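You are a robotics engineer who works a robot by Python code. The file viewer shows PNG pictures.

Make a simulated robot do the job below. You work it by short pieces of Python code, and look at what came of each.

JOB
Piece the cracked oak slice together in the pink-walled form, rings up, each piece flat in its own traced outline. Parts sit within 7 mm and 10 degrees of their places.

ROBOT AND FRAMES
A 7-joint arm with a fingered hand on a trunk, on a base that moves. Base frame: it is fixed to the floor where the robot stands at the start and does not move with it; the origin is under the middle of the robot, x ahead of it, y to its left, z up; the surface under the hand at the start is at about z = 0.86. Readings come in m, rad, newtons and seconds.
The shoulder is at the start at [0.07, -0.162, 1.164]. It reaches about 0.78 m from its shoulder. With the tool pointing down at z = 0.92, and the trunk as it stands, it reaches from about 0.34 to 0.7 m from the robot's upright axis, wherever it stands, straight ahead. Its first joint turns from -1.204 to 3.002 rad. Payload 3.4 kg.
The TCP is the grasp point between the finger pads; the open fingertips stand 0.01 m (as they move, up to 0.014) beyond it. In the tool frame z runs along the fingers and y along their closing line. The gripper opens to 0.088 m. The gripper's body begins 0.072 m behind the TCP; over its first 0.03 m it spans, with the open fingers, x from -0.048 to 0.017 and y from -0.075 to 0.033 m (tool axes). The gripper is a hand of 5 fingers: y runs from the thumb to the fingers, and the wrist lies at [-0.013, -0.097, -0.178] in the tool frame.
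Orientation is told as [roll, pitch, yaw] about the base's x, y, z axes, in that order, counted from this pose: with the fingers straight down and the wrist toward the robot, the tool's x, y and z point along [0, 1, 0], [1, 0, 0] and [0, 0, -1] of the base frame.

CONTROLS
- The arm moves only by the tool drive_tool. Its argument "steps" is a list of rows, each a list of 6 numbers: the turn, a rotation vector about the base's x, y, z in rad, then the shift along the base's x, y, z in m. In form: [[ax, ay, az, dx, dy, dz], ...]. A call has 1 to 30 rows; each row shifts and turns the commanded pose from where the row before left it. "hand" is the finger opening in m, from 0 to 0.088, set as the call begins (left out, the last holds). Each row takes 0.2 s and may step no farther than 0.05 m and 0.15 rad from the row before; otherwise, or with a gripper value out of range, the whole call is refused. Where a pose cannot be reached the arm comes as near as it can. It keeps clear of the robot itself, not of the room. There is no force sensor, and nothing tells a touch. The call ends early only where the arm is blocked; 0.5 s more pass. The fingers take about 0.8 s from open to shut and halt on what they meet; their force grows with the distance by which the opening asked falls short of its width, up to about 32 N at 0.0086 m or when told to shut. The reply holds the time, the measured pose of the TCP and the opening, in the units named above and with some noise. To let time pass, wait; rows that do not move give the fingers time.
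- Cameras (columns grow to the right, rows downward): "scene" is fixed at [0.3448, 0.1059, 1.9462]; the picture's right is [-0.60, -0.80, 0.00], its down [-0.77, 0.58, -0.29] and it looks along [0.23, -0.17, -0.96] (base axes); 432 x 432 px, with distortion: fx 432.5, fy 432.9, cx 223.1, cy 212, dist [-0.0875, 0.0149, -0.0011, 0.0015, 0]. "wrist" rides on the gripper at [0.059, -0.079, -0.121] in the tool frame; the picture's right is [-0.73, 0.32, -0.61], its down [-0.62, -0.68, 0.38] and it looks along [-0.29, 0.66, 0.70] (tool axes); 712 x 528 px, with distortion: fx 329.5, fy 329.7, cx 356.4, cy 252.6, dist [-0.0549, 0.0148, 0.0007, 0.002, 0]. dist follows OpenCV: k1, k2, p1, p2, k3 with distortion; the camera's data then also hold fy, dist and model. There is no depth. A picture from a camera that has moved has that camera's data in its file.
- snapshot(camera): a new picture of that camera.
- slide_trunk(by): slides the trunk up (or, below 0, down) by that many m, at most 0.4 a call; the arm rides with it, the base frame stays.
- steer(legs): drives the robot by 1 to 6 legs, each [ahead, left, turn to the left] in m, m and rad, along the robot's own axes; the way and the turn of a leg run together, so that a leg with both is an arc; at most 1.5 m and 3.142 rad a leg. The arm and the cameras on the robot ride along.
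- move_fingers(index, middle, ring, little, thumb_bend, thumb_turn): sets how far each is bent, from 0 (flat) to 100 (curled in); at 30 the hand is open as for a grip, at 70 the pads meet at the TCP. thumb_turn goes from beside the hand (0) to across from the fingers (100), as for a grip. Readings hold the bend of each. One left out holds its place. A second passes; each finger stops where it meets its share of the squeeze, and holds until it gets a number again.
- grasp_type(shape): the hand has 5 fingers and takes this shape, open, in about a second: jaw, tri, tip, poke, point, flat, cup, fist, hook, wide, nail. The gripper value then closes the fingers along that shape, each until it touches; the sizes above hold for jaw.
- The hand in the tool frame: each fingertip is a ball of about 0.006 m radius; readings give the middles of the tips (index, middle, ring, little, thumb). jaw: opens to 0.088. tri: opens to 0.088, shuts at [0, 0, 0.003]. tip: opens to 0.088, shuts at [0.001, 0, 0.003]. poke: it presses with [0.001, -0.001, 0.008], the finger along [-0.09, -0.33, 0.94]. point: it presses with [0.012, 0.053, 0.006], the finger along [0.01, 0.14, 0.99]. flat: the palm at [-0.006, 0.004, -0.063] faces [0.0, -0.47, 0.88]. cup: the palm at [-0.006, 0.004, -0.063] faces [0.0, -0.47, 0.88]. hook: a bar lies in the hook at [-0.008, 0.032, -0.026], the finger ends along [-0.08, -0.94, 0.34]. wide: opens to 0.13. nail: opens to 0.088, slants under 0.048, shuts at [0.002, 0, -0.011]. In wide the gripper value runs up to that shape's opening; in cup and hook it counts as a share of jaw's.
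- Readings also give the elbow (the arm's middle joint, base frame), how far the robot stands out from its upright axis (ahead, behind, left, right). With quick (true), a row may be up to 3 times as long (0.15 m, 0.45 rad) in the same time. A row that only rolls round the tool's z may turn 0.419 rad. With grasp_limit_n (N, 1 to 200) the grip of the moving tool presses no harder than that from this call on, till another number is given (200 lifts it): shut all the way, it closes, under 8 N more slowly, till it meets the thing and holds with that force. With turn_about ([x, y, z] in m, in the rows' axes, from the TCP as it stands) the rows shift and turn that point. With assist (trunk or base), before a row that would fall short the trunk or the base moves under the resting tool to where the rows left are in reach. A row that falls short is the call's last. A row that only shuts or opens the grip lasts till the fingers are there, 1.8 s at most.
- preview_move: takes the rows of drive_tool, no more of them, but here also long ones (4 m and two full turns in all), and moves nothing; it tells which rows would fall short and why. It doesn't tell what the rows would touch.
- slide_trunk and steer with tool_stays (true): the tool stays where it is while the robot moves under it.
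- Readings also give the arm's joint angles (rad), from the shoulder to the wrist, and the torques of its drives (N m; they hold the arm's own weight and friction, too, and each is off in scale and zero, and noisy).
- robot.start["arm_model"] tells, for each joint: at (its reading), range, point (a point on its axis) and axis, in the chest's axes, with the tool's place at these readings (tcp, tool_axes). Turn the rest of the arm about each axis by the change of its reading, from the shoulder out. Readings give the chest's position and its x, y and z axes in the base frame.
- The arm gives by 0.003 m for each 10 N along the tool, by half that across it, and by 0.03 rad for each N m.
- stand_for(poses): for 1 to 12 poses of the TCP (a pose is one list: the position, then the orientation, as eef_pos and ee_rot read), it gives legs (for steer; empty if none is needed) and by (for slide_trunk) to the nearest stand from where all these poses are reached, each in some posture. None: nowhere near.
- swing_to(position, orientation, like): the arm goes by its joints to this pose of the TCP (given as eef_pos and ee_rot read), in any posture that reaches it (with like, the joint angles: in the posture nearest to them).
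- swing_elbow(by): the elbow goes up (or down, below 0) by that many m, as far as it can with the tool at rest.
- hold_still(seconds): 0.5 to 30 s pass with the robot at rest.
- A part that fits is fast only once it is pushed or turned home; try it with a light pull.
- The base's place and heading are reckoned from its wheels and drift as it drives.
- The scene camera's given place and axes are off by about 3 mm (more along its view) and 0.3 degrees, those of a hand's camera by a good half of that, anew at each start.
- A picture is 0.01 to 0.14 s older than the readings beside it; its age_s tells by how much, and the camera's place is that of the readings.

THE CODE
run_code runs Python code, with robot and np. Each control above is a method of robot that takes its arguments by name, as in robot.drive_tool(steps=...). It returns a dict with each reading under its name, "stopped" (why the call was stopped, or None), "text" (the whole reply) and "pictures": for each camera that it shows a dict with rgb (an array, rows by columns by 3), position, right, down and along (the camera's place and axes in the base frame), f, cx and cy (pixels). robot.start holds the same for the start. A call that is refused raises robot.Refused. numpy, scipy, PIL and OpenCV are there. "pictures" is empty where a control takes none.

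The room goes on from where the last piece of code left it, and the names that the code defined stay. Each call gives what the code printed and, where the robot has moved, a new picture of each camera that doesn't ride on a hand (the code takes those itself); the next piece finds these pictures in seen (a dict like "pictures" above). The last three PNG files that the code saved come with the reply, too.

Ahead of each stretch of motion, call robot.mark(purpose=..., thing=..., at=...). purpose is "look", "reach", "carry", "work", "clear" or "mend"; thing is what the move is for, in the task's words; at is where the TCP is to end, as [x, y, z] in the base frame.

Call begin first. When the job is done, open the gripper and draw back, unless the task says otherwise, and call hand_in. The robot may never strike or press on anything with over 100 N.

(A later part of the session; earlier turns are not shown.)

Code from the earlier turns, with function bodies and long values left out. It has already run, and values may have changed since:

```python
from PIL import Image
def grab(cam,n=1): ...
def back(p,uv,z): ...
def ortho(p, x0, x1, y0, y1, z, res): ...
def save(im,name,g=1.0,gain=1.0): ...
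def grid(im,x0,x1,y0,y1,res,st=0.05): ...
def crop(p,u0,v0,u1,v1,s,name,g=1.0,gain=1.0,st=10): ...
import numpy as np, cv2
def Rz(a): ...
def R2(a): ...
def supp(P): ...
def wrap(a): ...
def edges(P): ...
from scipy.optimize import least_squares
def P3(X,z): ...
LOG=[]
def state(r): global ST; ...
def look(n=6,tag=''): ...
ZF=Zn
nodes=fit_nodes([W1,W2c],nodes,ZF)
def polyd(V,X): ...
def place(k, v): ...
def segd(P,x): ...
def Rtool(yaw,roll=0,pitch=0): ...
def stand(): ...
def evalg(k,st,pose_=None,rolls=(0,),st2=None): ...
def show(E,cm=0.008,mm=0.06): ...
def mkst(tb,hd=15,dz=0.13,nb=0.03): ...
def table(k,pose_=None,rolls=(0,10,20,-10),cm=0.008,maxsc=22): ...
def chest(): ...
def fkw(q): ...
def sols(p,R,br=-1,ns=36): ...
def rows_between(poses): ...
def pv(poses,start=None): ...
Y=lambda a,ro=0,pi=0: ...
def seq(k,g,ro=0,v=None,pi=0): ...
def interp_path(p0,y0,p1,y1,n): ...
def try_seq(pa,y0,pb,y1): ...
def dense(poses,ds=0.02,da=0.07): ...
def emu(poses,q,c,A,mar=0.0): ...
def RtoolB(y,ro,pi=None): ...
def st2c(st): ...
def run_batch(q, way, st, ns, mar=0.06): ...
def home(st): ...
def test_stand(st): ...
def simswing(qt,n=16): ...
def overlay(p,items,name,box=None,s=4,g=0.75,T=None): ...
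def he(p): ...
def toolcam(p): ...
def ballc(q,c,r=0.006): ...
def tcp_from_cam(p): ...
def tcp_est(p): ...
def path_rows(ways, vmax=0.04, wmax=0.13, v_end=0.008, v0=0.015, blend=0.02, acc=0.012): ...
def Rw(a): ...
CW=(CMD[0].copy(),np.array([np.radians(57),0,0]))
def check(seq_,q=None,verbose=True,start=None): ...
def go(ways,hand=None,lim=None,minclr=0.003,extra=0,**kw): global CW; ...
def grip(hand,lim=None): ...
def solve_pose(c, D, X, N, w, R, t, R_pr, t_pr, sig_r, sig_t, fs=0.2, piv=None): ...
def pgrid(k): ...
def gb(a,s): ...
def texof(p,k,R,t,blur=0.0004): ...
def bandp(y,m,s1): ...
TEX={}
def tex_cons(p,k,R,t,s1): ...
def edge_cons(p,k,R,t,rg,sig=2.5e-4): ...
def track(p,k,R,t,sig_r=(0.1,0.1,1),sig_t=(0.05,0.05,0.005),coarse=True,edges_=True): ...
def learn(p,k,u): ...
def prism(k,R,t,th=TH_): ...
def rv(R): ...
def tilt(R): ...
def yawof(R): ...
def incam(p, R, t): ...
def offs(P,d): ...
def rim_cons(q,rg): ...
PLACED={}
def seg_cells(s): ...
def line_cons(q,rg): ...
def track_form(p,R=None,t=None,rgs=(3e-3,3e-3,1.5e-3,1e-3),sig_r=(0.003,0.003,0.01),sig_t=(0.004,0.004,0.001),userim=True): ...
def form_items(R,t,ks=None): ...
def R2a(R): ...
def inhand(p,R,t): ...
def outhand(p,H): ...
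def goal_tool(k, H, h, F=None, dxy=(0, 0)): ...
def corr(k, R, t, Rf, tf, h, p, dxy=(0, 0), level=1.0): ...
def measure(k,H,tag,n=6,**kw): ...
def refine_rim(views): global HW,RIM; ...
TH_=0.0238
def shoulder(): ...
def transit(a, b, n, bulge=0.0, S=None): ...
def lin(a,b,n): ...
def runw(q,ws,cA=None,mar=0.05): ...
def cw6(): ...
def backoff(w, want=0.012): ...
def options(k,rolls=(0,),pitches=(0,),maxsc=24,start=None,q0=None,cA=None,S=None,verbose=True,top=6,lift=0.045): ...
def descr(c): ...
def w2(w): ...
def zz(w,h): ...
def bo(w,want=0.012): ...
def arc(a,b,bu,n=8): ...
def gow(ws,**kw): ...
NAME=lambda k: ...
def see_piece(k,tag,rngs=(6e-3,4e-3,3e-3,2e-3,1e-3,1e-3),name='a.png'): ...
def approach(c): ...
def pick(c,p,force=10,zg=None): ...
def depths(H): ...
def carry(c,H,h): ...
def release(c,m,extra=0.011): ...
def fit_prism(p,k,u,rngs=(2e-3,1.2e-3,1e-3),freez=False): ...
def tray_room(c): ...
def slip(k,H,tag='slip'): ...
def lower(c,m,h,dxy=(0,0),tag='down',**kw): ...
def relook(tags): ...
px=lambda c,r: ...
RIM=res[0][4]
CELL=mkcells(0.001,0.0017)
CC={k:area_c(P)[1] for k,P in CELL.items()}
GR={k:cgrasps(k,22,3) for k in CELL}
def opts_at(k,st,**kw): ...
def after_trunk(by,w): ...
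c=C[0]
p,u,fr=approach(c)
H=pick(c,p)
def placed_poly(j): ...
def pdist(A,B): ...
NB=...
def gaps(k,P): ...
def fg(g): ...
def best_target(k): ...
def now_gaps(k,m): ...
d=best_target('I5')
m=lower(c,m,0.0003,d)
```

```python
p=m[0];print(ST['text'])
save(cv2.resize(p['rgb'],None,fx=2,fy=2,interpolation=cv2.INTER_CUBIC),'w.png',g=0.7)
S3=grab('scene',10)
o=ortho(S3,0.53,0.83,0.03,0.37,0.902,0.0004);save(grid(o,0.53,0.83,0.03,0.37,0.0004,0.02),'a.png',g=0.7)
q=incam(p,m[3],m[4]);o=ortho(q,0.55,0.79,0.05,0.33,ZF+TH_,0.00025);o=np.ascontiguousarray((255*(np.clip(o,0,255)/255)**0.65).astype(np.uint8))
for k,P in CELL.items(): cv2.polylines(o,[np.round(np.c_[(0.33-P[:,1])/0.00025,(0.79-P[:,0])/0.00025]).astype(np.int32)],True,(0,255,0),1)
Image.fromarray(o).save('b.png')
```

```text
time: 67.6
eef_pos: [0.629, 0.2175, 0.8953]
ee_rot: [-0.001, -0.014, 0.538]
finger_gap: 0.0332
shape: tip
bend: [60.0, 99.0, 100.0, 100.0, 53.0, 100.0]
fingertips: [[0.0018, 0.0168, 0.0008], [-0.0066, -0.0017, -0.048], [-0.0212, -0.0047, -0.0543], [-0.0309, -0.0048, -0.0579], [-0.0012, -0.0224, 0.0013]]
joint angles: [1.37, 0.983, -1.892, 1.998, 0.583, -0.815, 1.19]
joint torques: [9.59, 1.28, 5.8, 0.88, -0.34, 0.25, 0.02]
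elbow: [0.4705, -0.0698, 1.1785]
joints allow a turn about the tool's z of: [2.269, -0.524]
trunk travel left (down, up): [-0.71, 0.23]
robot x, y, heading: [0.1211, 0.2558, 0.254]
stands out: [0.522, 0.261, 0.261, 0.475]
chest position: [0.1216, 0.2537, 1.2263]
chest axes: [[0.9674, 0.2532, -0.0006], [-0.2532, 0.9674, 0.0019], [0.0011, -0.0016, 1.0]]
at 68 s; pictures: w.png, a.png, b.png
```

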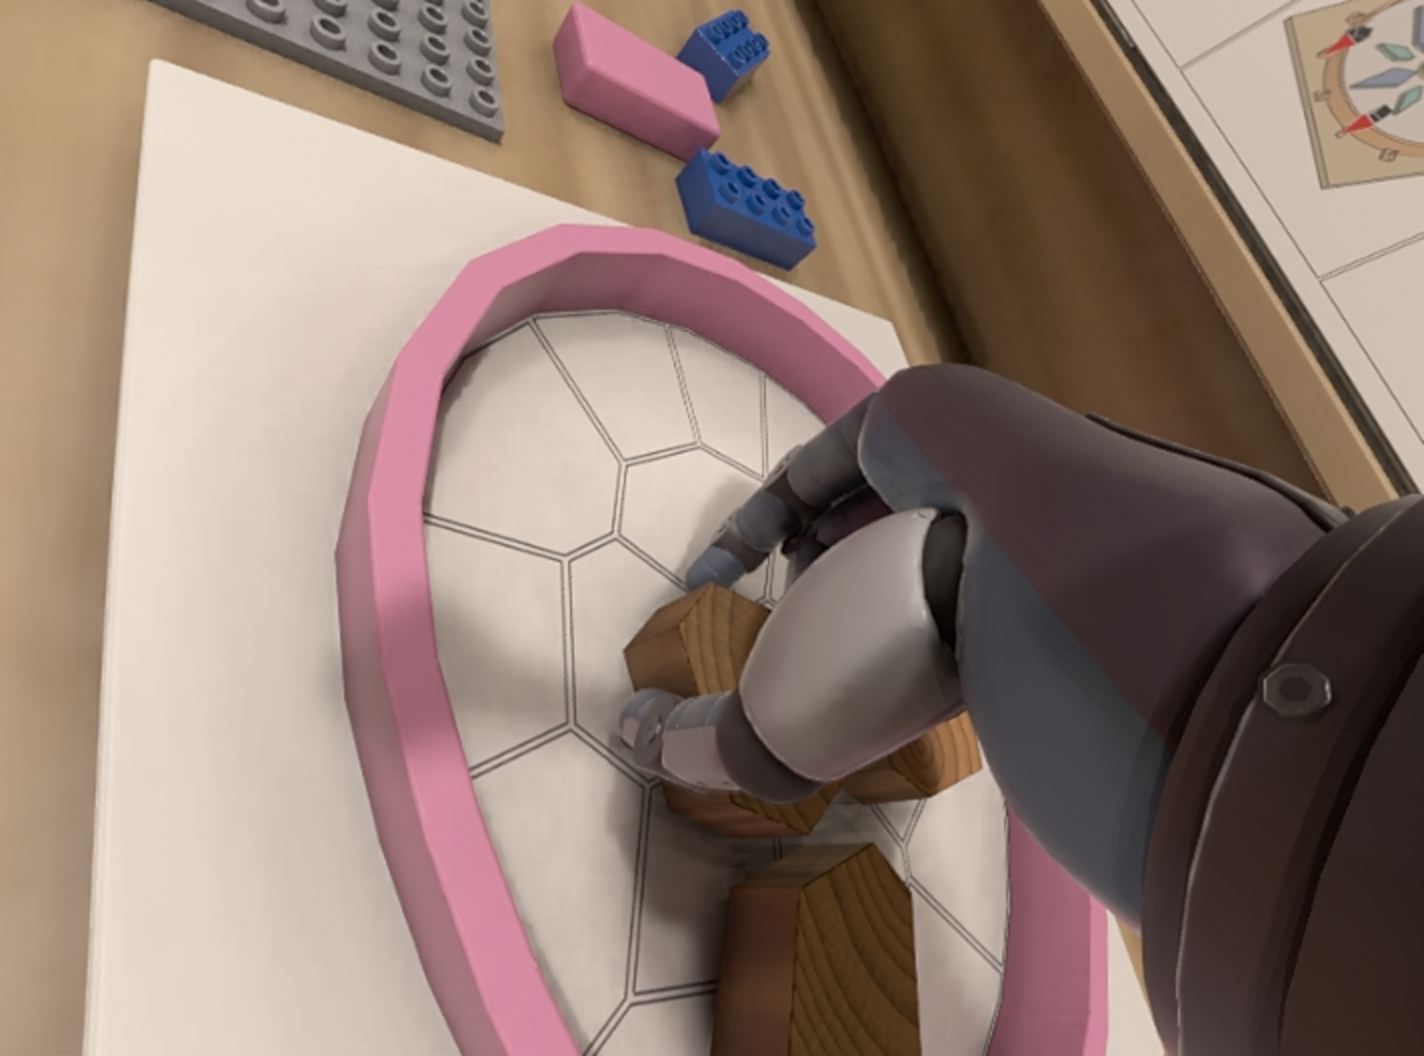

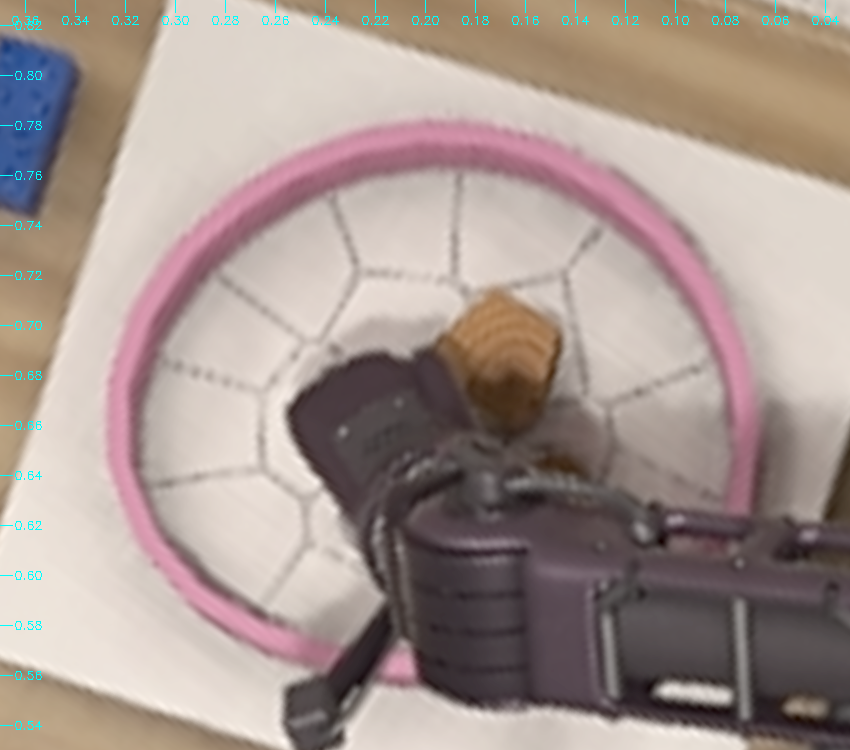

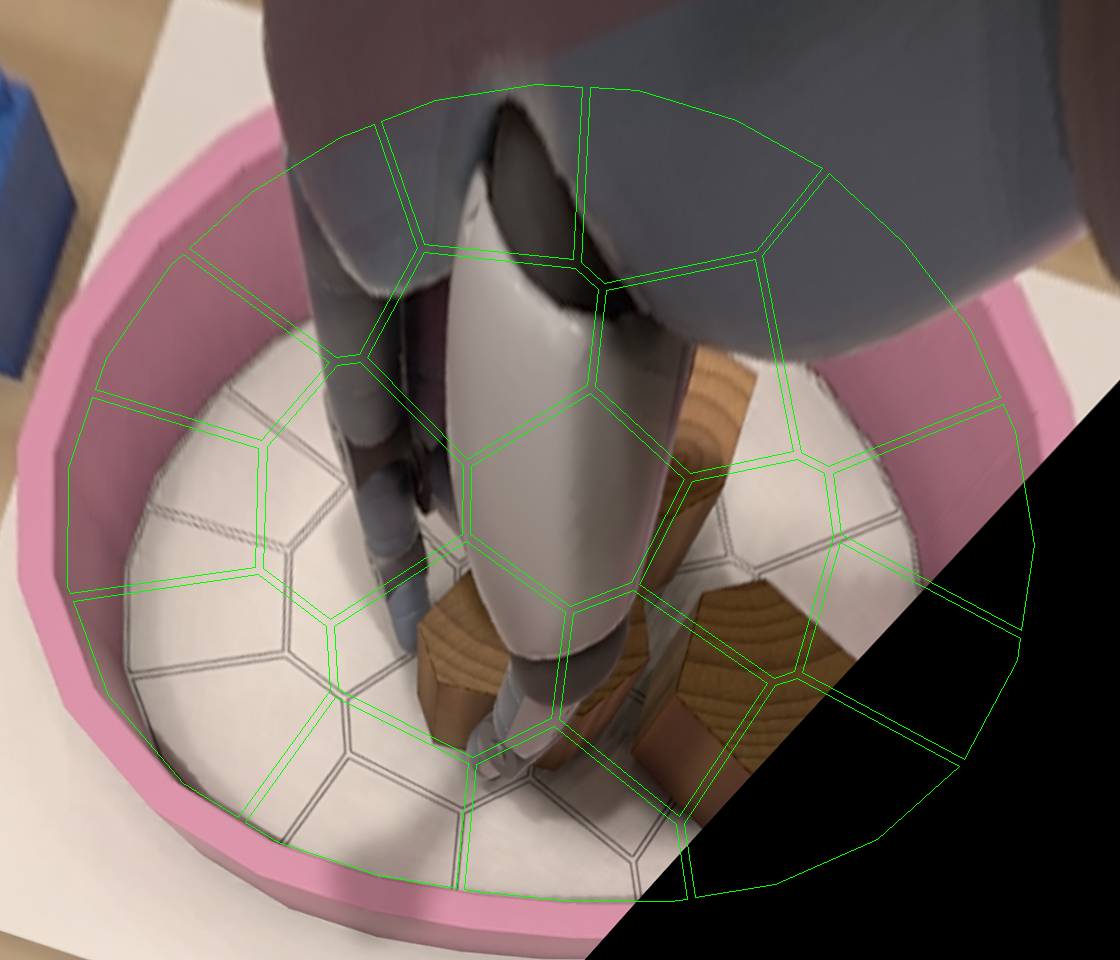

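```python
for p in LOG: print(p['tag'],p['r']['time'],p['r']['chest position'],p['r']['trunk travel left (down, up)'],p['r']['finger_gap'],p['r']['bend'],p['r']['fingertips'][0],p['r']['fingertips'][4],p['r']['joint torques'])
def where(p,k,F=None,init=None):
    Rf,tf=F or p['F'];R_,t_=init or PLACED[k];R,t,info=track(p,k,Rf@Rz(yawof(R_)),Rf@np.r_[t_[:2],ZF+TH_]+tf,sig_r=(0.005,0.005,1),sig_t=(0.05,0.05,0.0005))
    return Rf.T@R,Rf.T@(t-tf),info
for tag,k in(('hoverI2','C'),('hoverI4','C'),('openI4','C'),('hoverI5','I4')):
    p=[p for p in LOG if p['tag']==tag][-1];R_,t_,info=where(p,k);print(tag,k,((t_-np.r_[CC[k],ZF+TH_])*1e3).round(2),rv(R_),info)
p=[p for p in LOG if p['tag']=='hoverI5'][-1]
crop(p,260,220,460,480,5,'a.png',g=0.6,st=50)
p=LOG[-1];crop(p,280,230,500,480,5,'b.png',g=0.6,st=50)
```

```text
high 4.6 [0.122, 0.2546, 1.2943] [-0.78, 0.16] 0.0876 [30.0, 30.0, 30.0, 30.0, 30.0, 97.0] [0.0054, 0.0491, 0.0013] [0.0004, -0.0502, 0.0008] [11.02, -2.67, 5.61, -2.06, -0.37, -0.06, 0.07]
preC 10.0 [0.1198, 0.2525, 1.2919] [-0.78, 0.16] 0.0854 [31.0, 93.0, 95.0, 96.0, 30.0, 97.0] [0.0, 0.0477, 0.0017] [0.0004, -0.0502, 0.0008] [1.82, 1.55, 4.35, 0.03, 0.21, 0.35, 0.03]
atC 12.2 [0.1209, 0.2523, 1.2943] [-0.78, 0.16] 0.056 [44.0, 93.0, 95.0, 96.0, 45.0, 99.0] [0.0007, 0.0352, 0.0025] [0.0001, -0.0357, 0.0027] [2.3, 2.02, 4.19, 0.39, 0.01, 0.08, 0.15]
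closedC 13.9 [0.1209, 0.2523, 1.2944] [-0.78, 0.16] 0.0394 [53.0, 95.0, 97.0, 97.0, 51.0, 100.0] [0.0008, 0.0237, 0.0031] [0.0002, -0.0283, 0.0028] [2.39, 1.55, 3.72, 0.44, 0.11, 0.11, 0.09]
hoverC 17.6 [0.1209, 0.2528, 1.2942] [-0.78, 0.16] 0.0381 [52.0, 100.0, 100.0, 100.0, 53.0, 100.0] [0.0013, 0.0248, 0.0021] [0.0005, -0.0261, 0.0018] [9.54, 3.09, 5.86, 0.99, -0.28, 0.32, 0.07]
downC 18.5 [0.1205, 0.253, 1.2943] [-0.78, 0.16] 0.0381 [52.0, 100.0, 100.0, 100.0, 54.0, 100.0] [0.0013, 0.0248, 0.0021] [0.0005, -0.0261, 0.0018] [8.73, 2.57, 4.42, 0.81, -0.1, 0.04, 0.05]
openC 19.9 [0.1209, 0.2529, 1.2942] [-0.78, 0.16] 0.0576 [44.0, 93.0, 97.0, 97.0, 44.0, 99.0] [0.001, 0.0344, 0.0041] [0.0005, -0.0348, 0.0033] [9.16, 2.62, 5.02, 0.83, -0.35, 0.25, 0.13]
preI2 25.9 [0.1202, 0.2531, 1.296] [-0.78, 0.16] 0.0659 [40.0, 93.0, 95.0, 96.0, 41.0, 99.0] [0.001, 0.039, 0.0049] [-0.0001, -0.0385, 0.0023] [-1.15, 6.81, 3.19, -2.12, -0.3, -0.34, 0.08]
closedI2 29.0 [0.1203, 0.2531, 1.296] [-0.78, 0.16] 0.0429 [49.0, 97.0, 98.0, 99.0, 50.0, 100.0] [0.0006, 0.0284, 0.0041] [-0.0007, -0.029, 0.0028] [-0.4, 6.94, 2.21, -1.7, -0.18, -0.27, 0.12]
hoverI2 34.9 [0.1206, 0.2534, 1.2937] [-0.78, 0.16] 0.0 [70.0, 100.0, 100.0, 100.0, 71.0, 100.0] [0.0017, 0.0018, 0.0028] [-0.0014, -0.0048, 0.0019] [9.49, 3.2, 5.33, 1.06, -0.37, 0.22, 0.19]
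preI4 39.0 [0.1199, 0.2527, 1.2915] [-0.78, 0.16] 0.0542 [45.0, 93.0, 95.0, 96.0, 45.0, 100.0] [0.0001, 0.0334, 0.0023] [-0.0001, -0.0342, 0.003] [-3.96, -0.26, 4.58, -0.24, 0.35, 0.08, 0.15]
closedI4 41.7 [0.1199, 0.2527, 1.2915] [-0.78, 0.16] 0.0338 [55.0, 95.0, 97.0, 97.0, 53.0, 100.0] [-0.0003, 0.0217, 0.0028] [0.0003, -0.0246, 0.0033] [-3.47, -2.5, 4.24, 0.3, 0.27, 0.0, 0.08]
slip 42.7 [0.1199, 0.2526, 1.292] [-0.78, 0.16] 0.0324 [55.0, 99.0, 100.0, 100.0, 54.0, 100.0] [-0.0001, 0.0219, 0.0046] [0.0003, -0.0246, 0.0033] [-3.73, -1.25, 4.52, 0.48, 0.38, 0.03, 0.16]
slip 44.2 [0.1199, 0.2527, 1.292] [-0.78, 0.16] 0.0324 [55.0, 100.0, 100.0, 100.0, 54.0, 100.0] [-0.0001, 0.0219, 0.0046] [0.0003, -0.0246, 0.0033] [-3.86, -1.83, 4.35, 0.64, 0.35, -0.03, 0.1]
hoverI4 48.9 [0.1212, 0.2545, 1.2951] [-0.78, 0.16] 0.0324 [55.0, 100.0, 100.0, 100.0, 54.0, 100.0] [-0.0006, 0.0215, 0.004] [0.0003, -0.0246, 0.0033] [12.31, 0.94, 4.43, -0.65, 0.42, -0.17, 0.09]
downI4 50.2 [0.1213, 0.2546, 1.2952] [-0.78, 0.16] 0.0336 [56.0, 100.0, 100.0, 100.0, 54.0, 100.0] [-0.0002, 0.0213, 0.0029] [0.0003, -0.0246, 0.0033] [12.09, 0.84, 4.05, -0.54, 0.39, -0.18, 0.13]
openI4 51.5 [0.1212, 0.2547, 1.2952] [-0.78, 0.16] 0.0492 [47.0, 93.0, 97.0, 97.0, 47.0, 100.0] [-0.0002, 0.0307, 0.0025] [-0.0006, -0.0312, 0.0031] [12.02, 1.11, 4.12, -0.56, 0.44, -0.21, 0.08]
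preI5 58.8 [0.1204, 0.2517, 1.2236] [-0.71, 0.23] 0.0637 [41.0, 93.0, 95.0, 96.0, 40.0, 100.0] [0.0, 0.0364, 0.0033] [-0.0001, -0.038, 0.0026] [-0.16, -2.42, 5.48, -0.03, 0.35, 0.4, 0.09]
closedI5 61.8 [0.1205, 0.2517, 1.2236] [-0.71, 0.23] 0.0424 [52.0, 97.0, 98.0, 99.0, 49.0, 100.0] [-0.0005, 0.0249, 0.0035] [0.0005, -0.0307, 0.0032] [0.52, -3.93, 5.33, -0.17, 0.39, 0.16, 0.16]
hoverI5 66.2 [0.1215, 0.2536, 1.2263] [-0.71, 0.23] 0.0424 [52.0, 99.0, 100.0, 100.0, 49.0, 100.0] [-0.0005, 0.0249, 0.0035] [0.0005, -0.0307, 0.0032] [9.88, 0.91, 5.49, 0.24, -0.26, 0.27, 0.12]
downI5 67.6 [0.1216, 0.2537, 1.2263] [-0.71, 0.23] 0.0332 [60.0, 99.0, 100.0, 100.0, 53.0, 100.0] [0.0018, 0.0168, 0.0008] [-0.0012, -0.0224, 0.0013] [9.59, 1.28, 5.8, 0.88, -0.34, 0.25, 0.02]
hoverI2 C [-0.74 -0.17  0.02] [-0.04 -0.   -0.24] {'ncc': 0.99, 'nt': 248, 'ne': 61, 'et': 0.025, 'ee': 0.19, 'sd': array([3.85, 3.82, 3.05, 0.09, 0.05, 0.21])}
hoverI4 C [-0.83 -0.05 -0.01] [-0.03  0.06  0.11] {'ncc': 0.99, 'nt': 200, 'ne': 42, 'et': 0.024, 'ee': 0.095, 'sd': array([3.  , 3.65, 3.54, 0.06, 0.24, 0.3 ])}
openI4 C [-0.83  0.12 -0.18] [-0.06 -0.03 -0.06] {'ncc': 0.99, 'nt': 182, 'ne': 41, 'et': 0.028, 'ee': 0.143, 'sd': array([2.98, 3.52, 3.51, 0.08, 0.3 , 0.3 ])}
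hoverI5 I4 [0.2  0.53 0.24] [ 0.19  0.2  -0.26] {'ncc': 0.97, 'nt': 173, 'ne': 44, 'et': 0.023, 'ee': 0.158, 'sd': array([4.3 , 4.05, 3.22, 0.19, 0.18, 0.33])}
at 68 s; pictures: a.png, b.png
```

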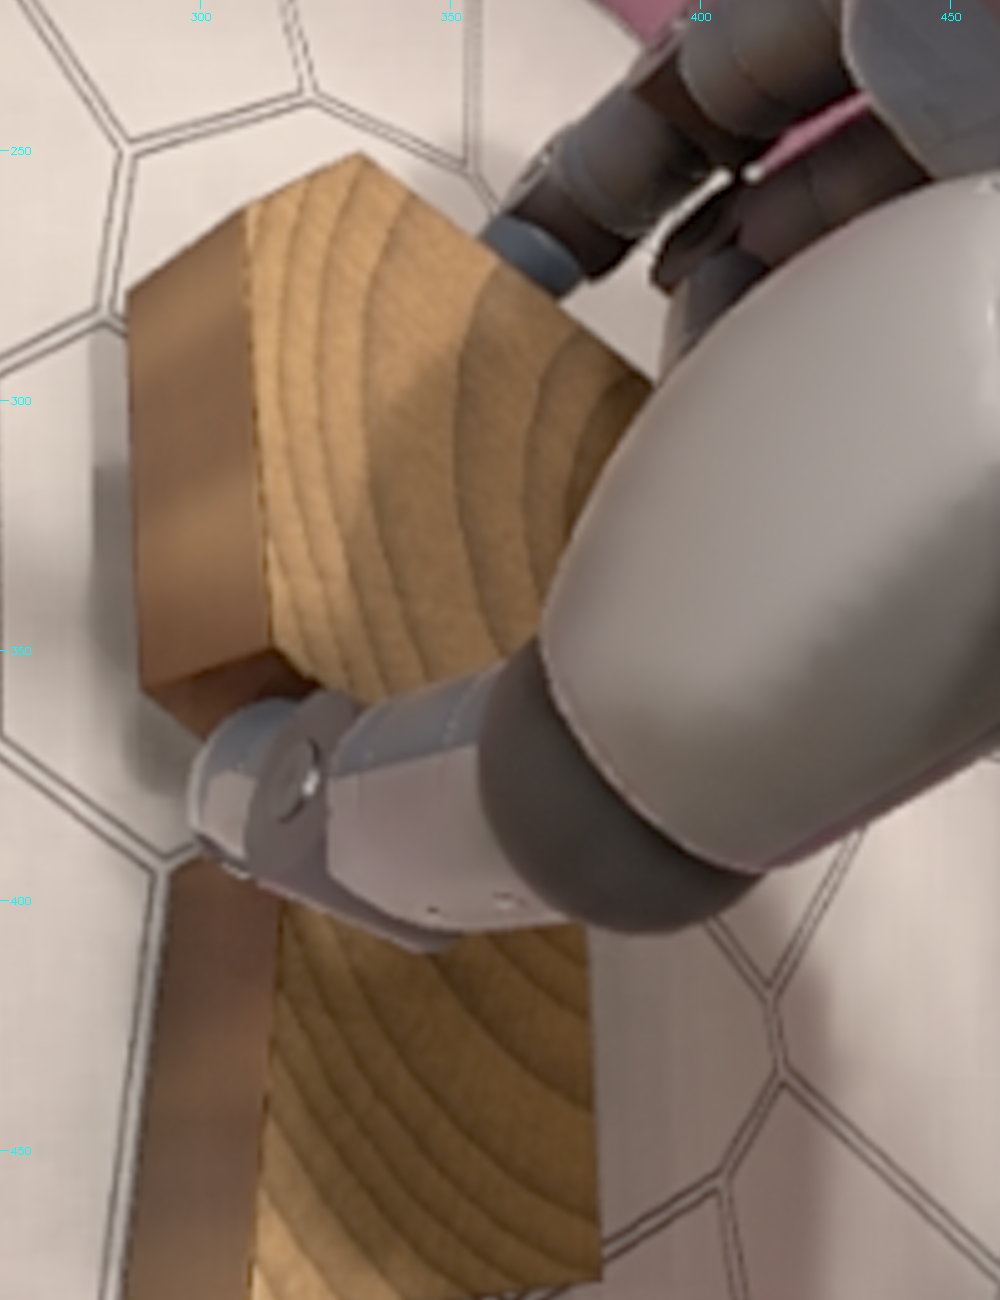

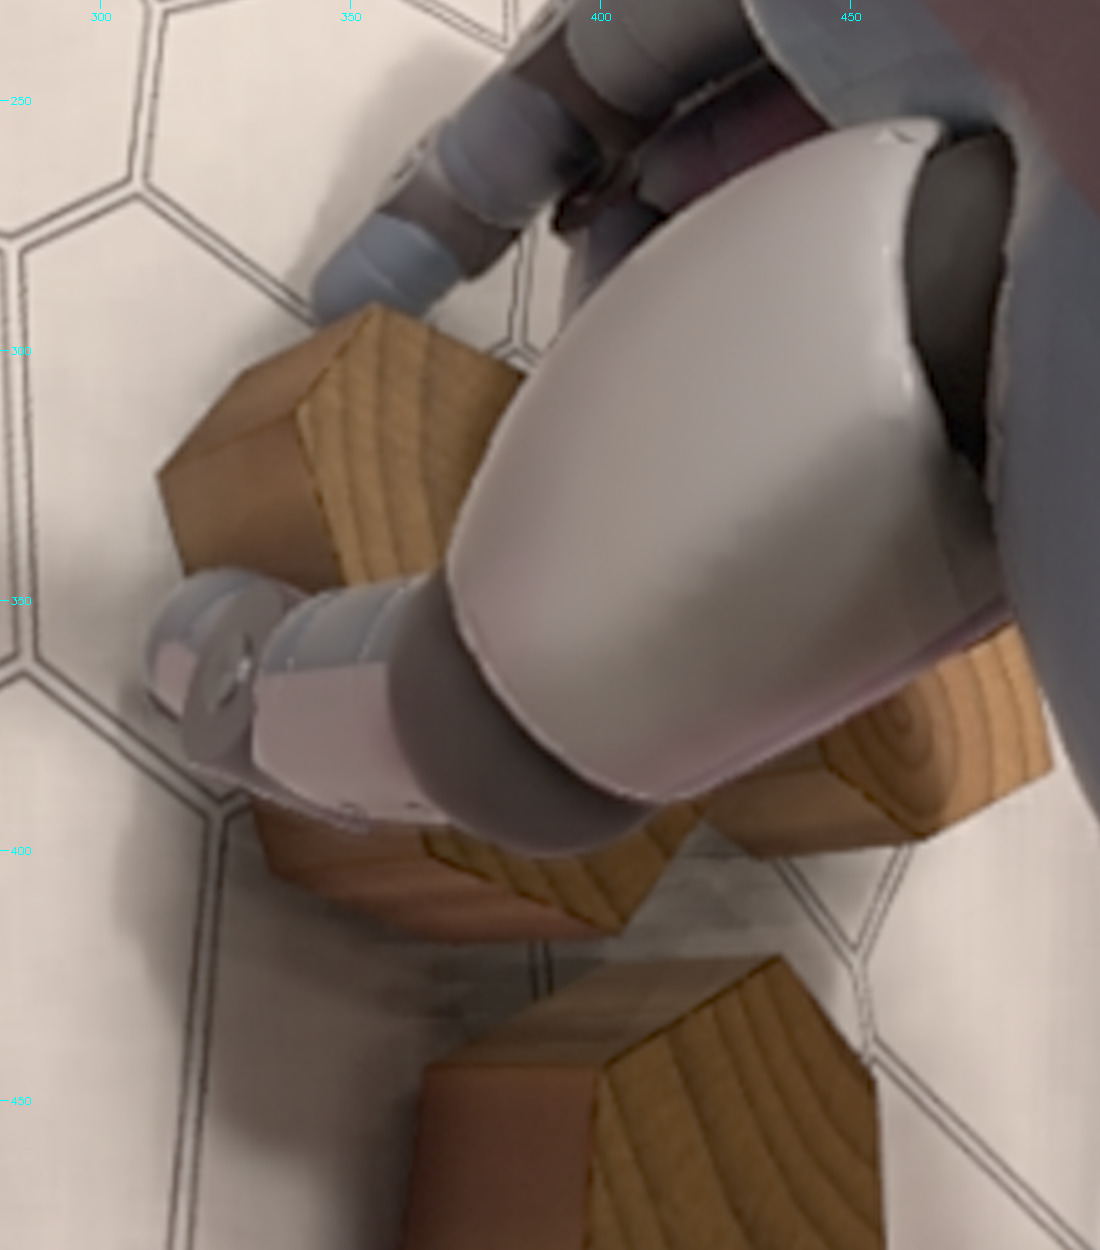

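```python
p=look(6,'after');print(robot.snapshot(camera='scene').get('taken'))
keep=dict(PLACED);PLACED.clear()
Rf,tf,fi=track_form(p);print(fi);p['F']=(Rf,tf);p['placed']=[]
pd=[x for x in LOG if x['tag']=='downI5'][-1];ph=[x for x in LOG if x['tag']=='hoverI5'][-1]
for x in(ph,pd):
    t_,R_=tcp_from_cam(incam(x,*x['F']));print(t_,R2a(R_))
q=incam(p,Rf,tf)
def search(q,k,c0,rad=0.012,angs=range(-40,41,4),z=None):
    z=ZF+TH_ if z is None else z;y0,m0=TEX[k];best=[]
    for a in angs:
        for dx in np.arange(-rad,rad+1e-6,0.002):
            for dy in np.arange(-rad,rad+1e-6,0.002):
                X,N,B,I=MP[k];Xw=X@R2(np.radians(a)).T+c0+[dx,dy];best.append((a,dx,dy))
    return best
def corners(q,k,uvs,idx,z):
    X=back(q,uvs,z)[:,:2];P=(CELL[k]-CC[k])[idx];a,b=P-P.mean(0),X-X.mean(0)
    th=np.arctan2(np.cross(a,b).sum(),(a*b).sum());t=X.mean(0)-R2(th)@P.mean(0);print(k,'res mm',(np.linalg.norm(P@R2(th).T+t-X,axis=1)*1e3).round(1));return np.r_[t,th]
vi=lambda k,s:[int(np.argmin(np.linalg.norm(CELL[k]-nodes[c],axis=1))) for c in s]
INF={}
INF['I5']=corners(q,'I5',[(355.5,290.5),(339,312),(404.5,416.5)],vi('I5','ute'),ZF+TH_)
INF['I5b']=corners(q,'I5',[(355.5,290.5),(339,312),(404.5,416.5)],vi('I5','utr'),ZF+TH_)
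print(INF,CC['I5'])
crop(p,280,230,540,528,4,'b.png',g=0.6,st=50)
```

```text
{'nl': 129, 'nr': 163, 'el': 0.022, 'er': 0.16, 'shift': array([ 1.14, -0.2 ,  0.8 ]), 'rot': array([ 0.05,  0.21, -0.03])}
[0.6277 0.215  0.924 ] [ 0.5308  0.0052 -0.0112]
[0.6287 0.2169 0.8935] [ 0.5392 -0.002  -0.0151]
I5 res mm [2.5 4.5 2.1]
I5 res mm [0.2 0.2 0.2]
{'I5': array([ 0.6222,  0.1944, -0.1942]), 'I5b': array([0.6359, 0.1945, 0.2516])} [0.6269 0.2161]
at 68 s; pictures: b.png
```

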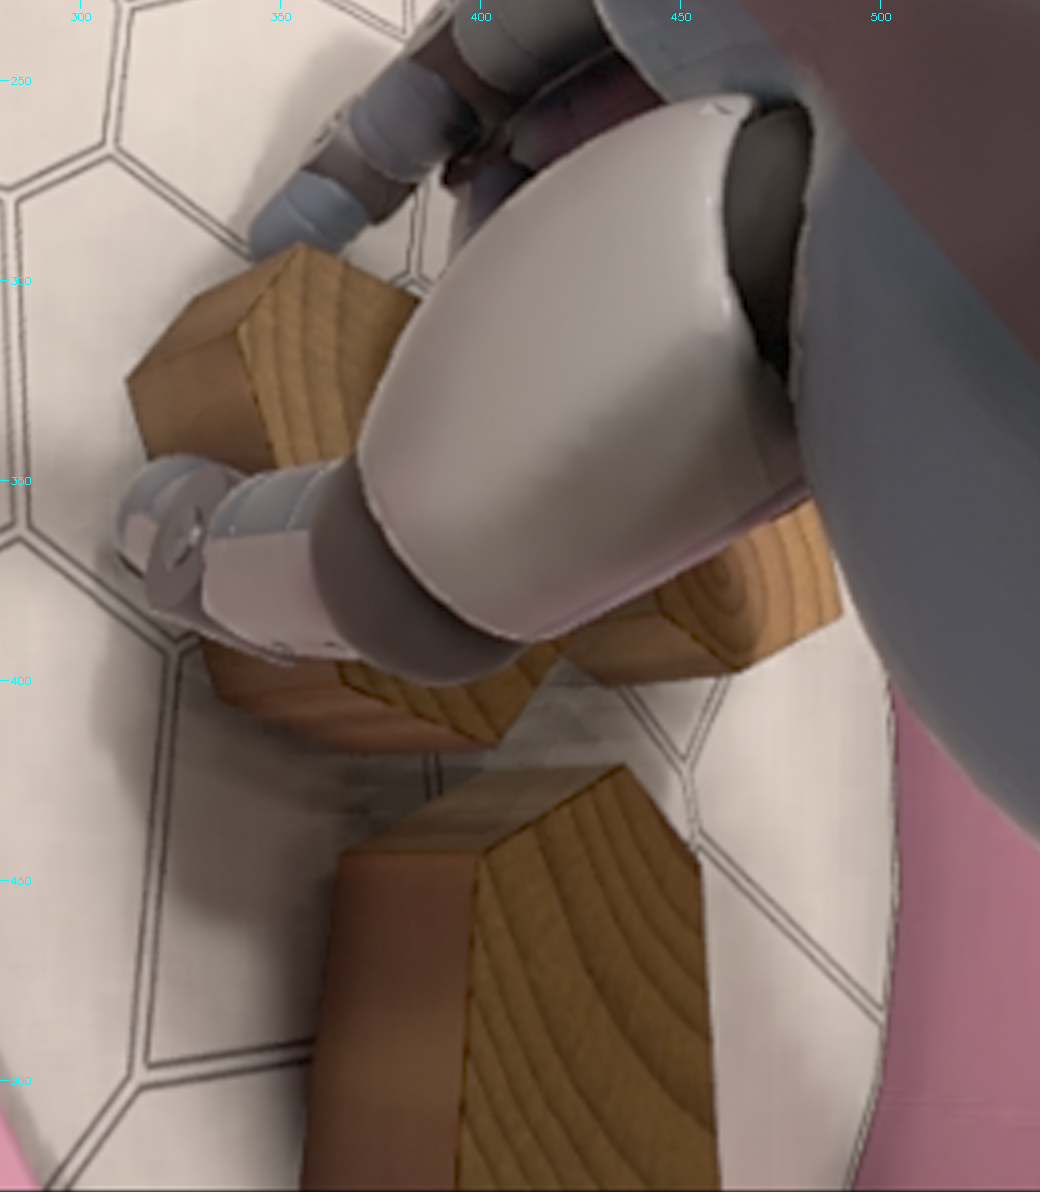

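```python
import matplotlib;matplotlib.use('Agg');import matplotlib.pyplot as plt
```

```text
Traceback (most recent call last):
  File "code66", line 2, in <module>
    import matplotlib;matplotlib.use('Agg');import matplotlib.pyplot as plt
    ^^^^^^^^^^^^^^^^^
ModuleNotFoundError: No module named 'matplotlib'
at 68 s; pictures: none, as the robot has not moved
```

```python
INF={'I5':INF['I5b']}
INF['I4']=corners(q,'I4',[(400,443),(435.5,421),(455,446)],vi('I4','red'),ZF+TH_)
INF['C']=corners(q,'C',[(444,380),(466,397),(490,384)],vi('C','edc'),ZF+TH_)
for k in INF:
    R,t,info=track(q,k,Rz(INF[k][2]),np.r_[INF[k][:2],ZF+TH_],sig_r=(0.005,0.005,1),sig_t=(0.05,0.05,0.0005));print(k,INF[k],t,yawof(R),info);INF[k]=np.r_[t[:2],yawof(R)]
def plan_view(polys,circles=(),name='a.png',box=(0.55,0.79,0.05,0.33),res=0.00025):
    x0,x1,y0,y1=box;o=np.full((int((x1-x0)/res),int((y1-y0)/res),3),255,np.uint8);f=lambda P:np.round(np.c_[(y1-P[:,1])/res,(x1-P[:,0])/res]*8).astype(np.int32)
    for P,col in polys: cv2.polylines(o,[f(np.asarray(P))],True,col,1,cv2.LINE_AA,3)
    for c_,r_,col in circles: cv2.circle(o,tuple(int(v) for v in f(np.asarray(c_)[None])[0]),int(r_/res*8),col,1,cv2.LINE_AA,3)
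    Image.fromarray(o).save(name)
cir=[]
for x,col in((ph,(0,150,0)),(pd,(255,0,0))):
    t_,R_=tcp_from_cam(incam(x,*x['F']))
    for i in(0,4): cir.append(((t_+R_@x['r']['fingertips'][i])[:2],0.006,col))
R,t,info=track(ph,'I5',*outhand(ph,H));Rh,th_=ph['F'][0].T@R,ph['F'][0].T@(t-ph['F'][1])
plan_view([(P,(190,190,190)) for P in CELL.values()]+[(RIM,(255,0,200))]+[(place(k,v),(255,0,0)) for k,v in INF.items()]+[(place('I5',np.r_[th_[:2],yawof(Rh)]),(0,150,0))],cir)
```

```text
I4 res mm [0.8 0.5 0.3]
C res mm [0.5 1.4 1.1]
I5 [0.6359 0.1945 0.2516] [0.636  0.1943 0.9016] 0.248738243603901 {'ncc': 0.96, 'nt': 60, 'ne': 38, 'et': 0.04, 'ee': 0.22, 'sd': array([4.58, 4.49, 6.37, 0.26, 0.11, 0.3 ])}
I4 [ 0.6189  0.1376 -0.1418] [0.6192 0.1376 0.902 ] -0.14063782966692168 {'ncc': 0.99, 'nt': 177, 'ne': 38, 'et': 0.021, 'ee': 0.251, 'sd': array([3.81, 3.31, 4.26, 0.26, 0.23, 0.32])}
C [0.6867 0.1671 0.1525] [0.6862 0.1666 0.9018] 0.19486159601188419 {'ncc': 0.9, 'nt': 71, 'ne': 19, 'et': 0.031, 'ee': 0.163, 'sd': array([4.45, 3.6 , 8.74, 0.62, 0.33, 0.45])}
at 68 s; pictures: a.png
```

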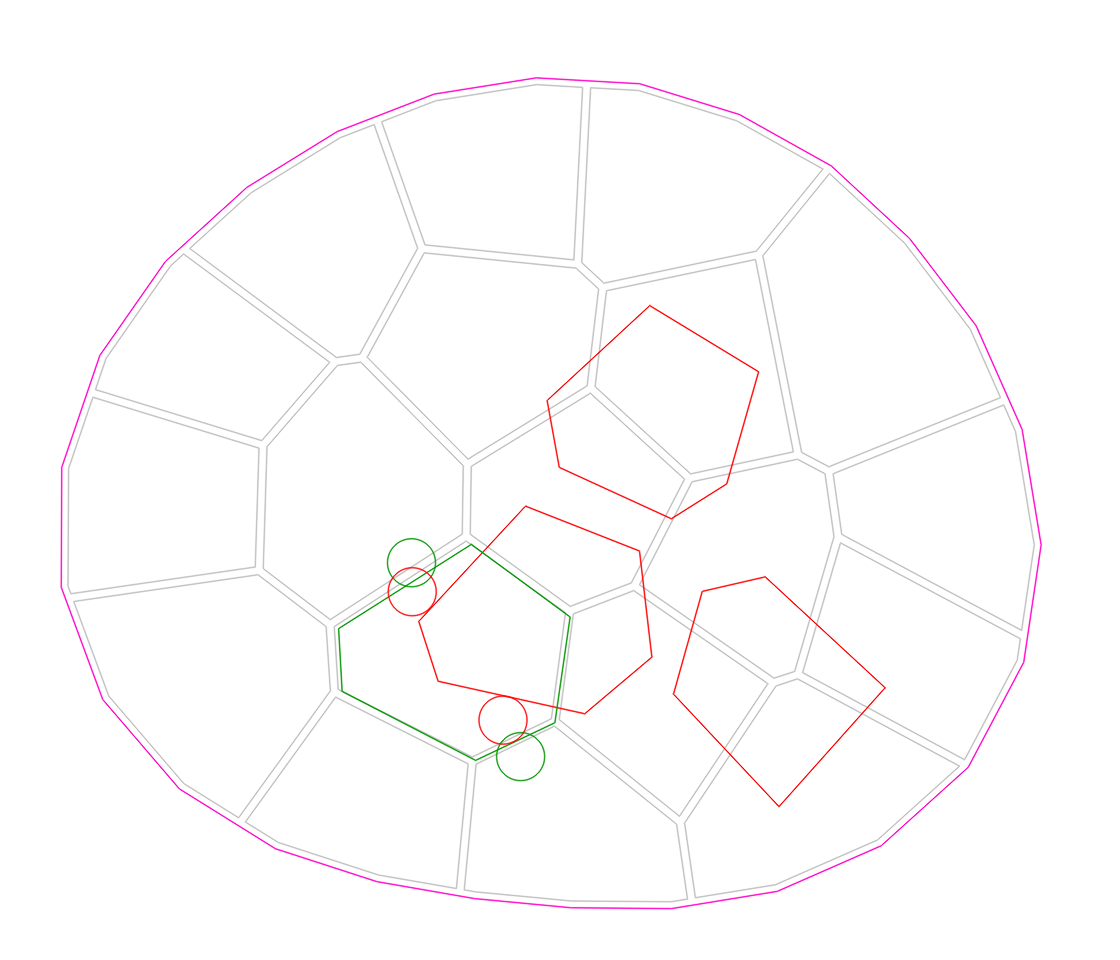

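```python
lib9=r'''
def tcp_form(p): return tcp_from_cam(incam(p,*p['F']))
def seeform(tag,n=6):
    p=look(n,tag);Rf,tf,fi=track_form(p);p['F']=(Rf,tf);p['placed']=list(PLACED);print(' form',fi);return p
def upd(p,ks):
    q=incam(p,*p['F'])
    for k in ks:
        R,t,info=track(q,k,Rz(INF[k][2]),np.r_[INF[k][:2],ZF+TH_],sig_r=(0.005,0.005,1),sig_t=(0.05,0.05,0.0005))
        good=info['ncc']>0.85 and info['nt']>40;print(' ',k,'at',t,'%.1f deg'%np.degrees(yawof(R)),'ncc',info['ncc'],info['nt'],'' if good else 'IGNORED')
        if good: INF[k]=np.r_[t[:2],yawof(R)]
def form_room(k,g,v=None,op=0.008):
    v=INF[k] if v is None else v;a=np.radians(g['a'])+v[2];d=np.array([np.cos(a),np.sin(a)]);m=(g['mid']-CC[k])@R2(v[2]).T+v[:2]
    polys={j:place(j,INF[j]) for j in INF if j!=k};polys.update({j:placed_poly(j) for j in PLACED if j!=k})
    pts=[m+s*d*(g['w']/2+0.006+e) for s in(1,-1) for e in(0,op)]
    return min([(round(segd(P,x)-0.008,4),j) for j,P in polys.items() for x in pts]+[(round(-segd(RIM,x)-0.008,4),'W') for x in pts])
def grasp_in_form(k,g,p,d=0.010):
    v=INF[k];a=np.array([CW[1][0]+wrap(np.radians(g['a'])+v[2]-CW[1][0]),0,0]);off=tcp_form(p)[0]-CW[0]
    return np.r_[np.r_[(g['mid']-CC[k])@R2(v[2]).T+v[:2],ZF+TH_-d]-Rw(a)@[0.0005,-0.001,0.003]-off,a]
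def close_in_form(k,force=4):
    grip(0.0,force);p=seeform('closed'+k);Rf,tf=p['F'];v=INF[k]
    R,t,info=track(p,k,Rf@Rz(v[2]),Rf@np.r_[v[:2],ZF+TH_]+tf,sig_r=(0.01,0.01,1),sig_t=(0.05,0.05,0.0005));H=inhand(p,R,t)
    print(' held',info,'moved mm',((Rf.T@(t-tf)-np.r_[v[:2],ZF+TH_])*1e3).round(1),'deg %.1f'%np.degrees(yawof(Rf.T@R)-v[2]),'depth',depths(H).round(1))
    overlay(p,prism(k,R,t)+form_items(Rf,tf),'b.png',box=(170,150,480,460),s=3.5,g=0.7);return (p,R,t,Rf,tf,H)
def showm(k,m,name='c.png'): overlay(m[0],prism(k,m[1],m[2])+form_items(m[3],m[4]),name,box=(170,150,480,460),s=3.5,g=0.7)
'''
exec(lib9)
g=[g for g in GR['I5'] if g['a']==30][0];print(form_room('I5',g),g['dev'],g['m'])
wa=grasp_in_form('I5',g,p);print(wa,cw6())
robot.mark(purpose='mend',thing=NAME('I5'),at=[float(x) for x in wa[:3]])
gow([zz(cw6(),0.923),zz(wa,0.923),wa],hand=g['w']+0.013,v0=0.006,blend=0.006,v_end=0.008,acc=0.008)
p=seeform('reI5');upd(p,['I5','I4','C']);print((grasp_in_form('I5',g,p)-cw6()).round(4))
crop(p,170,150,480,460,3.5,'a.png',g=0.7,st=50)
```

```text
(np.float64(0.0021), 'I4') 4.100470026030979 0.009509927464477897
[0.6366 0.1943 0.894  0.7723 0.     0.    ] [ 0.6297  0.2174  0.8927  0.5364 -0.003  -0.0146]
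rows 8 stopped None t 69.8 pos [0.6369 0.1931 0.8962] dev mm [ 0.3 -1.2  2.2] rot dev [ 0.005  0.002 -0.005] gap 0.0612 q [ 1.48  1.04 -2.    1.91  0.86 -0.55  0.76]
 form {'nl': 138, 'nr': 180, 'el': 0.023, 'er': 0.248, 'shift': array([1.23, 0.5 , 1.27]), 'rot': array([0.07, 0.15, 0.  ])}
  I5 at [0.6371 0.1926 0.902 ] 16.8 deg ncc 0.96 193 
  I4 at [0.6193 0.1371 0.9021] -7.7 deg ncc 0.97 198 
  C at [0.6854 0.1662 0.9018] 12.4 deg ncc 0.52 9 IGNORED
[ 0.0005 -0.0011 -0.      0.0447  0.      0.    ]
at 70 s; pictures: scene, a.png
```

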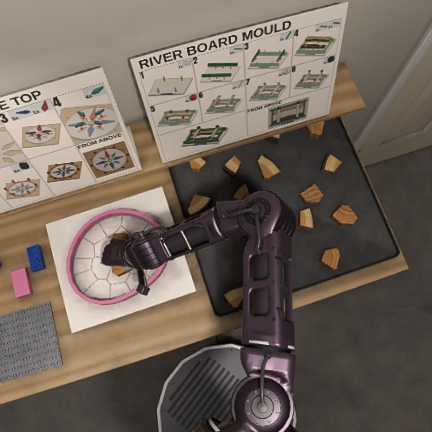

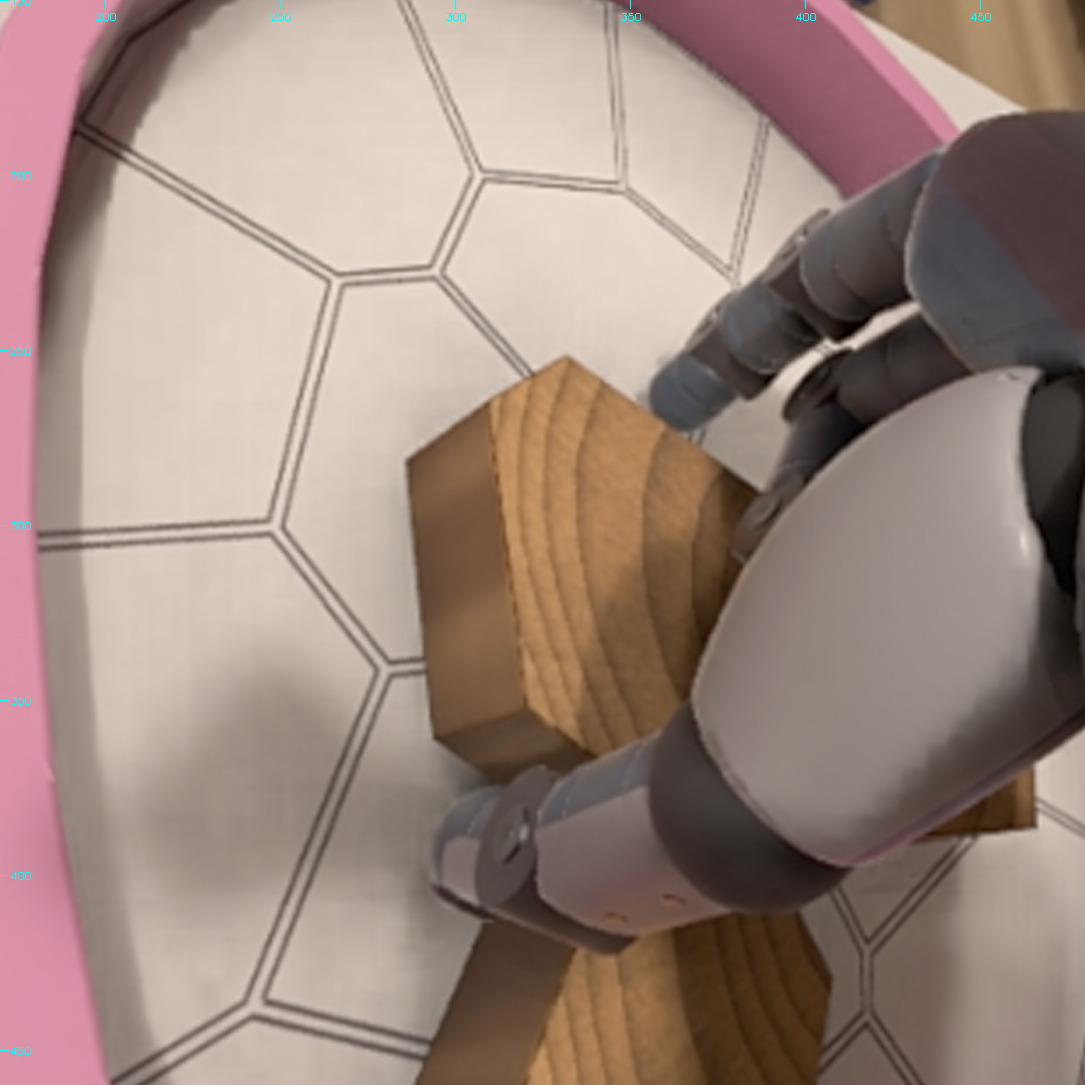

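```python
gow([grasp_in_form('I5',g,p)])
m=close_in_form('I5')
c=dict(g)
pn,an=corr('I5',m[1],m[2],m[3],m[4],0.002,m[0],level=0.0);w=np.r_[pn,an]
robot.mark(purpose='mend',thing=NAME('I5'),at=[float(x) for x in w[:3]])
gow([zz(cw6(),w[2]+0.001),w],v0=0.004,v_end=0.005,acc=0.005,blend=0.002)
m=measure('I5',m[5],'lowI5');showm('I5',m)
```

```text
rows 2 stopped None t 70.6 pos [0.6379 0.1924 0.8959] dev mm [ 0.7 -0.7  1.9] rot dev [ 0.004  0.001 -0.001] gap 0.0612 q [ 1.5   1.04 -2.04  1.89  0.92 -0.51  0.66]
grip t 72.0 None gap 0.0434 index [-0.0003  0.0277  0.0043] thumb [-0.0002 -0.0288  0.003 ] bend [50.0, 95.0, 97.0, 97.0, 49.0, 100.0] pos [0.638, 0.1925, 0.8961]
 form {'nl': 127, 'nr': 178, 'el': 0.019, 'er': 0.241, 'shift': array([0.61, 0.42, 0.44]), 'rot': array([-0.01,  0.14, -0.05])}
 held {'ncc': 0.97, 'nt': 197, 'ne': 40, 'et': 0.036, 'ee': 0.133, 'sd': array([5.54, 4.79, 5.08, 0.28, 0.12, 0.34])} moved mm [0.4 0.5 0.2] deg -0.1 depth [11.  10.4]
rows 8 stopped None t 73.9 pos [0.6269 0.2161 0.8985] dev mm [ 0.3 -0.4  2.7] rot dev [0.004 0.005 0.003] gap 0.0428 q [ 1.36  0.99 -1.86  2.01  0.62 -0.84  1.17]
 form {'nl': 107, 'nr': 166, 'el': 0.029, 'er': 0.145, 'shift': array([1.39, 0.11, 0.44]), 'rot': array([ 0.08,  0.08, -0.08])}
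 piece {'ncc': 0.95, 'nt': 209, 'ne': 42, 'et': 0.043, 'ee': 0.133, 'sd': array([6.17, 5.87, 5.29, 0.4 , 0.07, 0.45])} slip [-0.05 -0.05 -0.78] [0.45 0.33 0.52]
 piece vs cell mm [-0.13  0.15  2.58] deg [-0.25  1.21 -0.32]
at 74 s; pictures: scene, b.png, c.png
```

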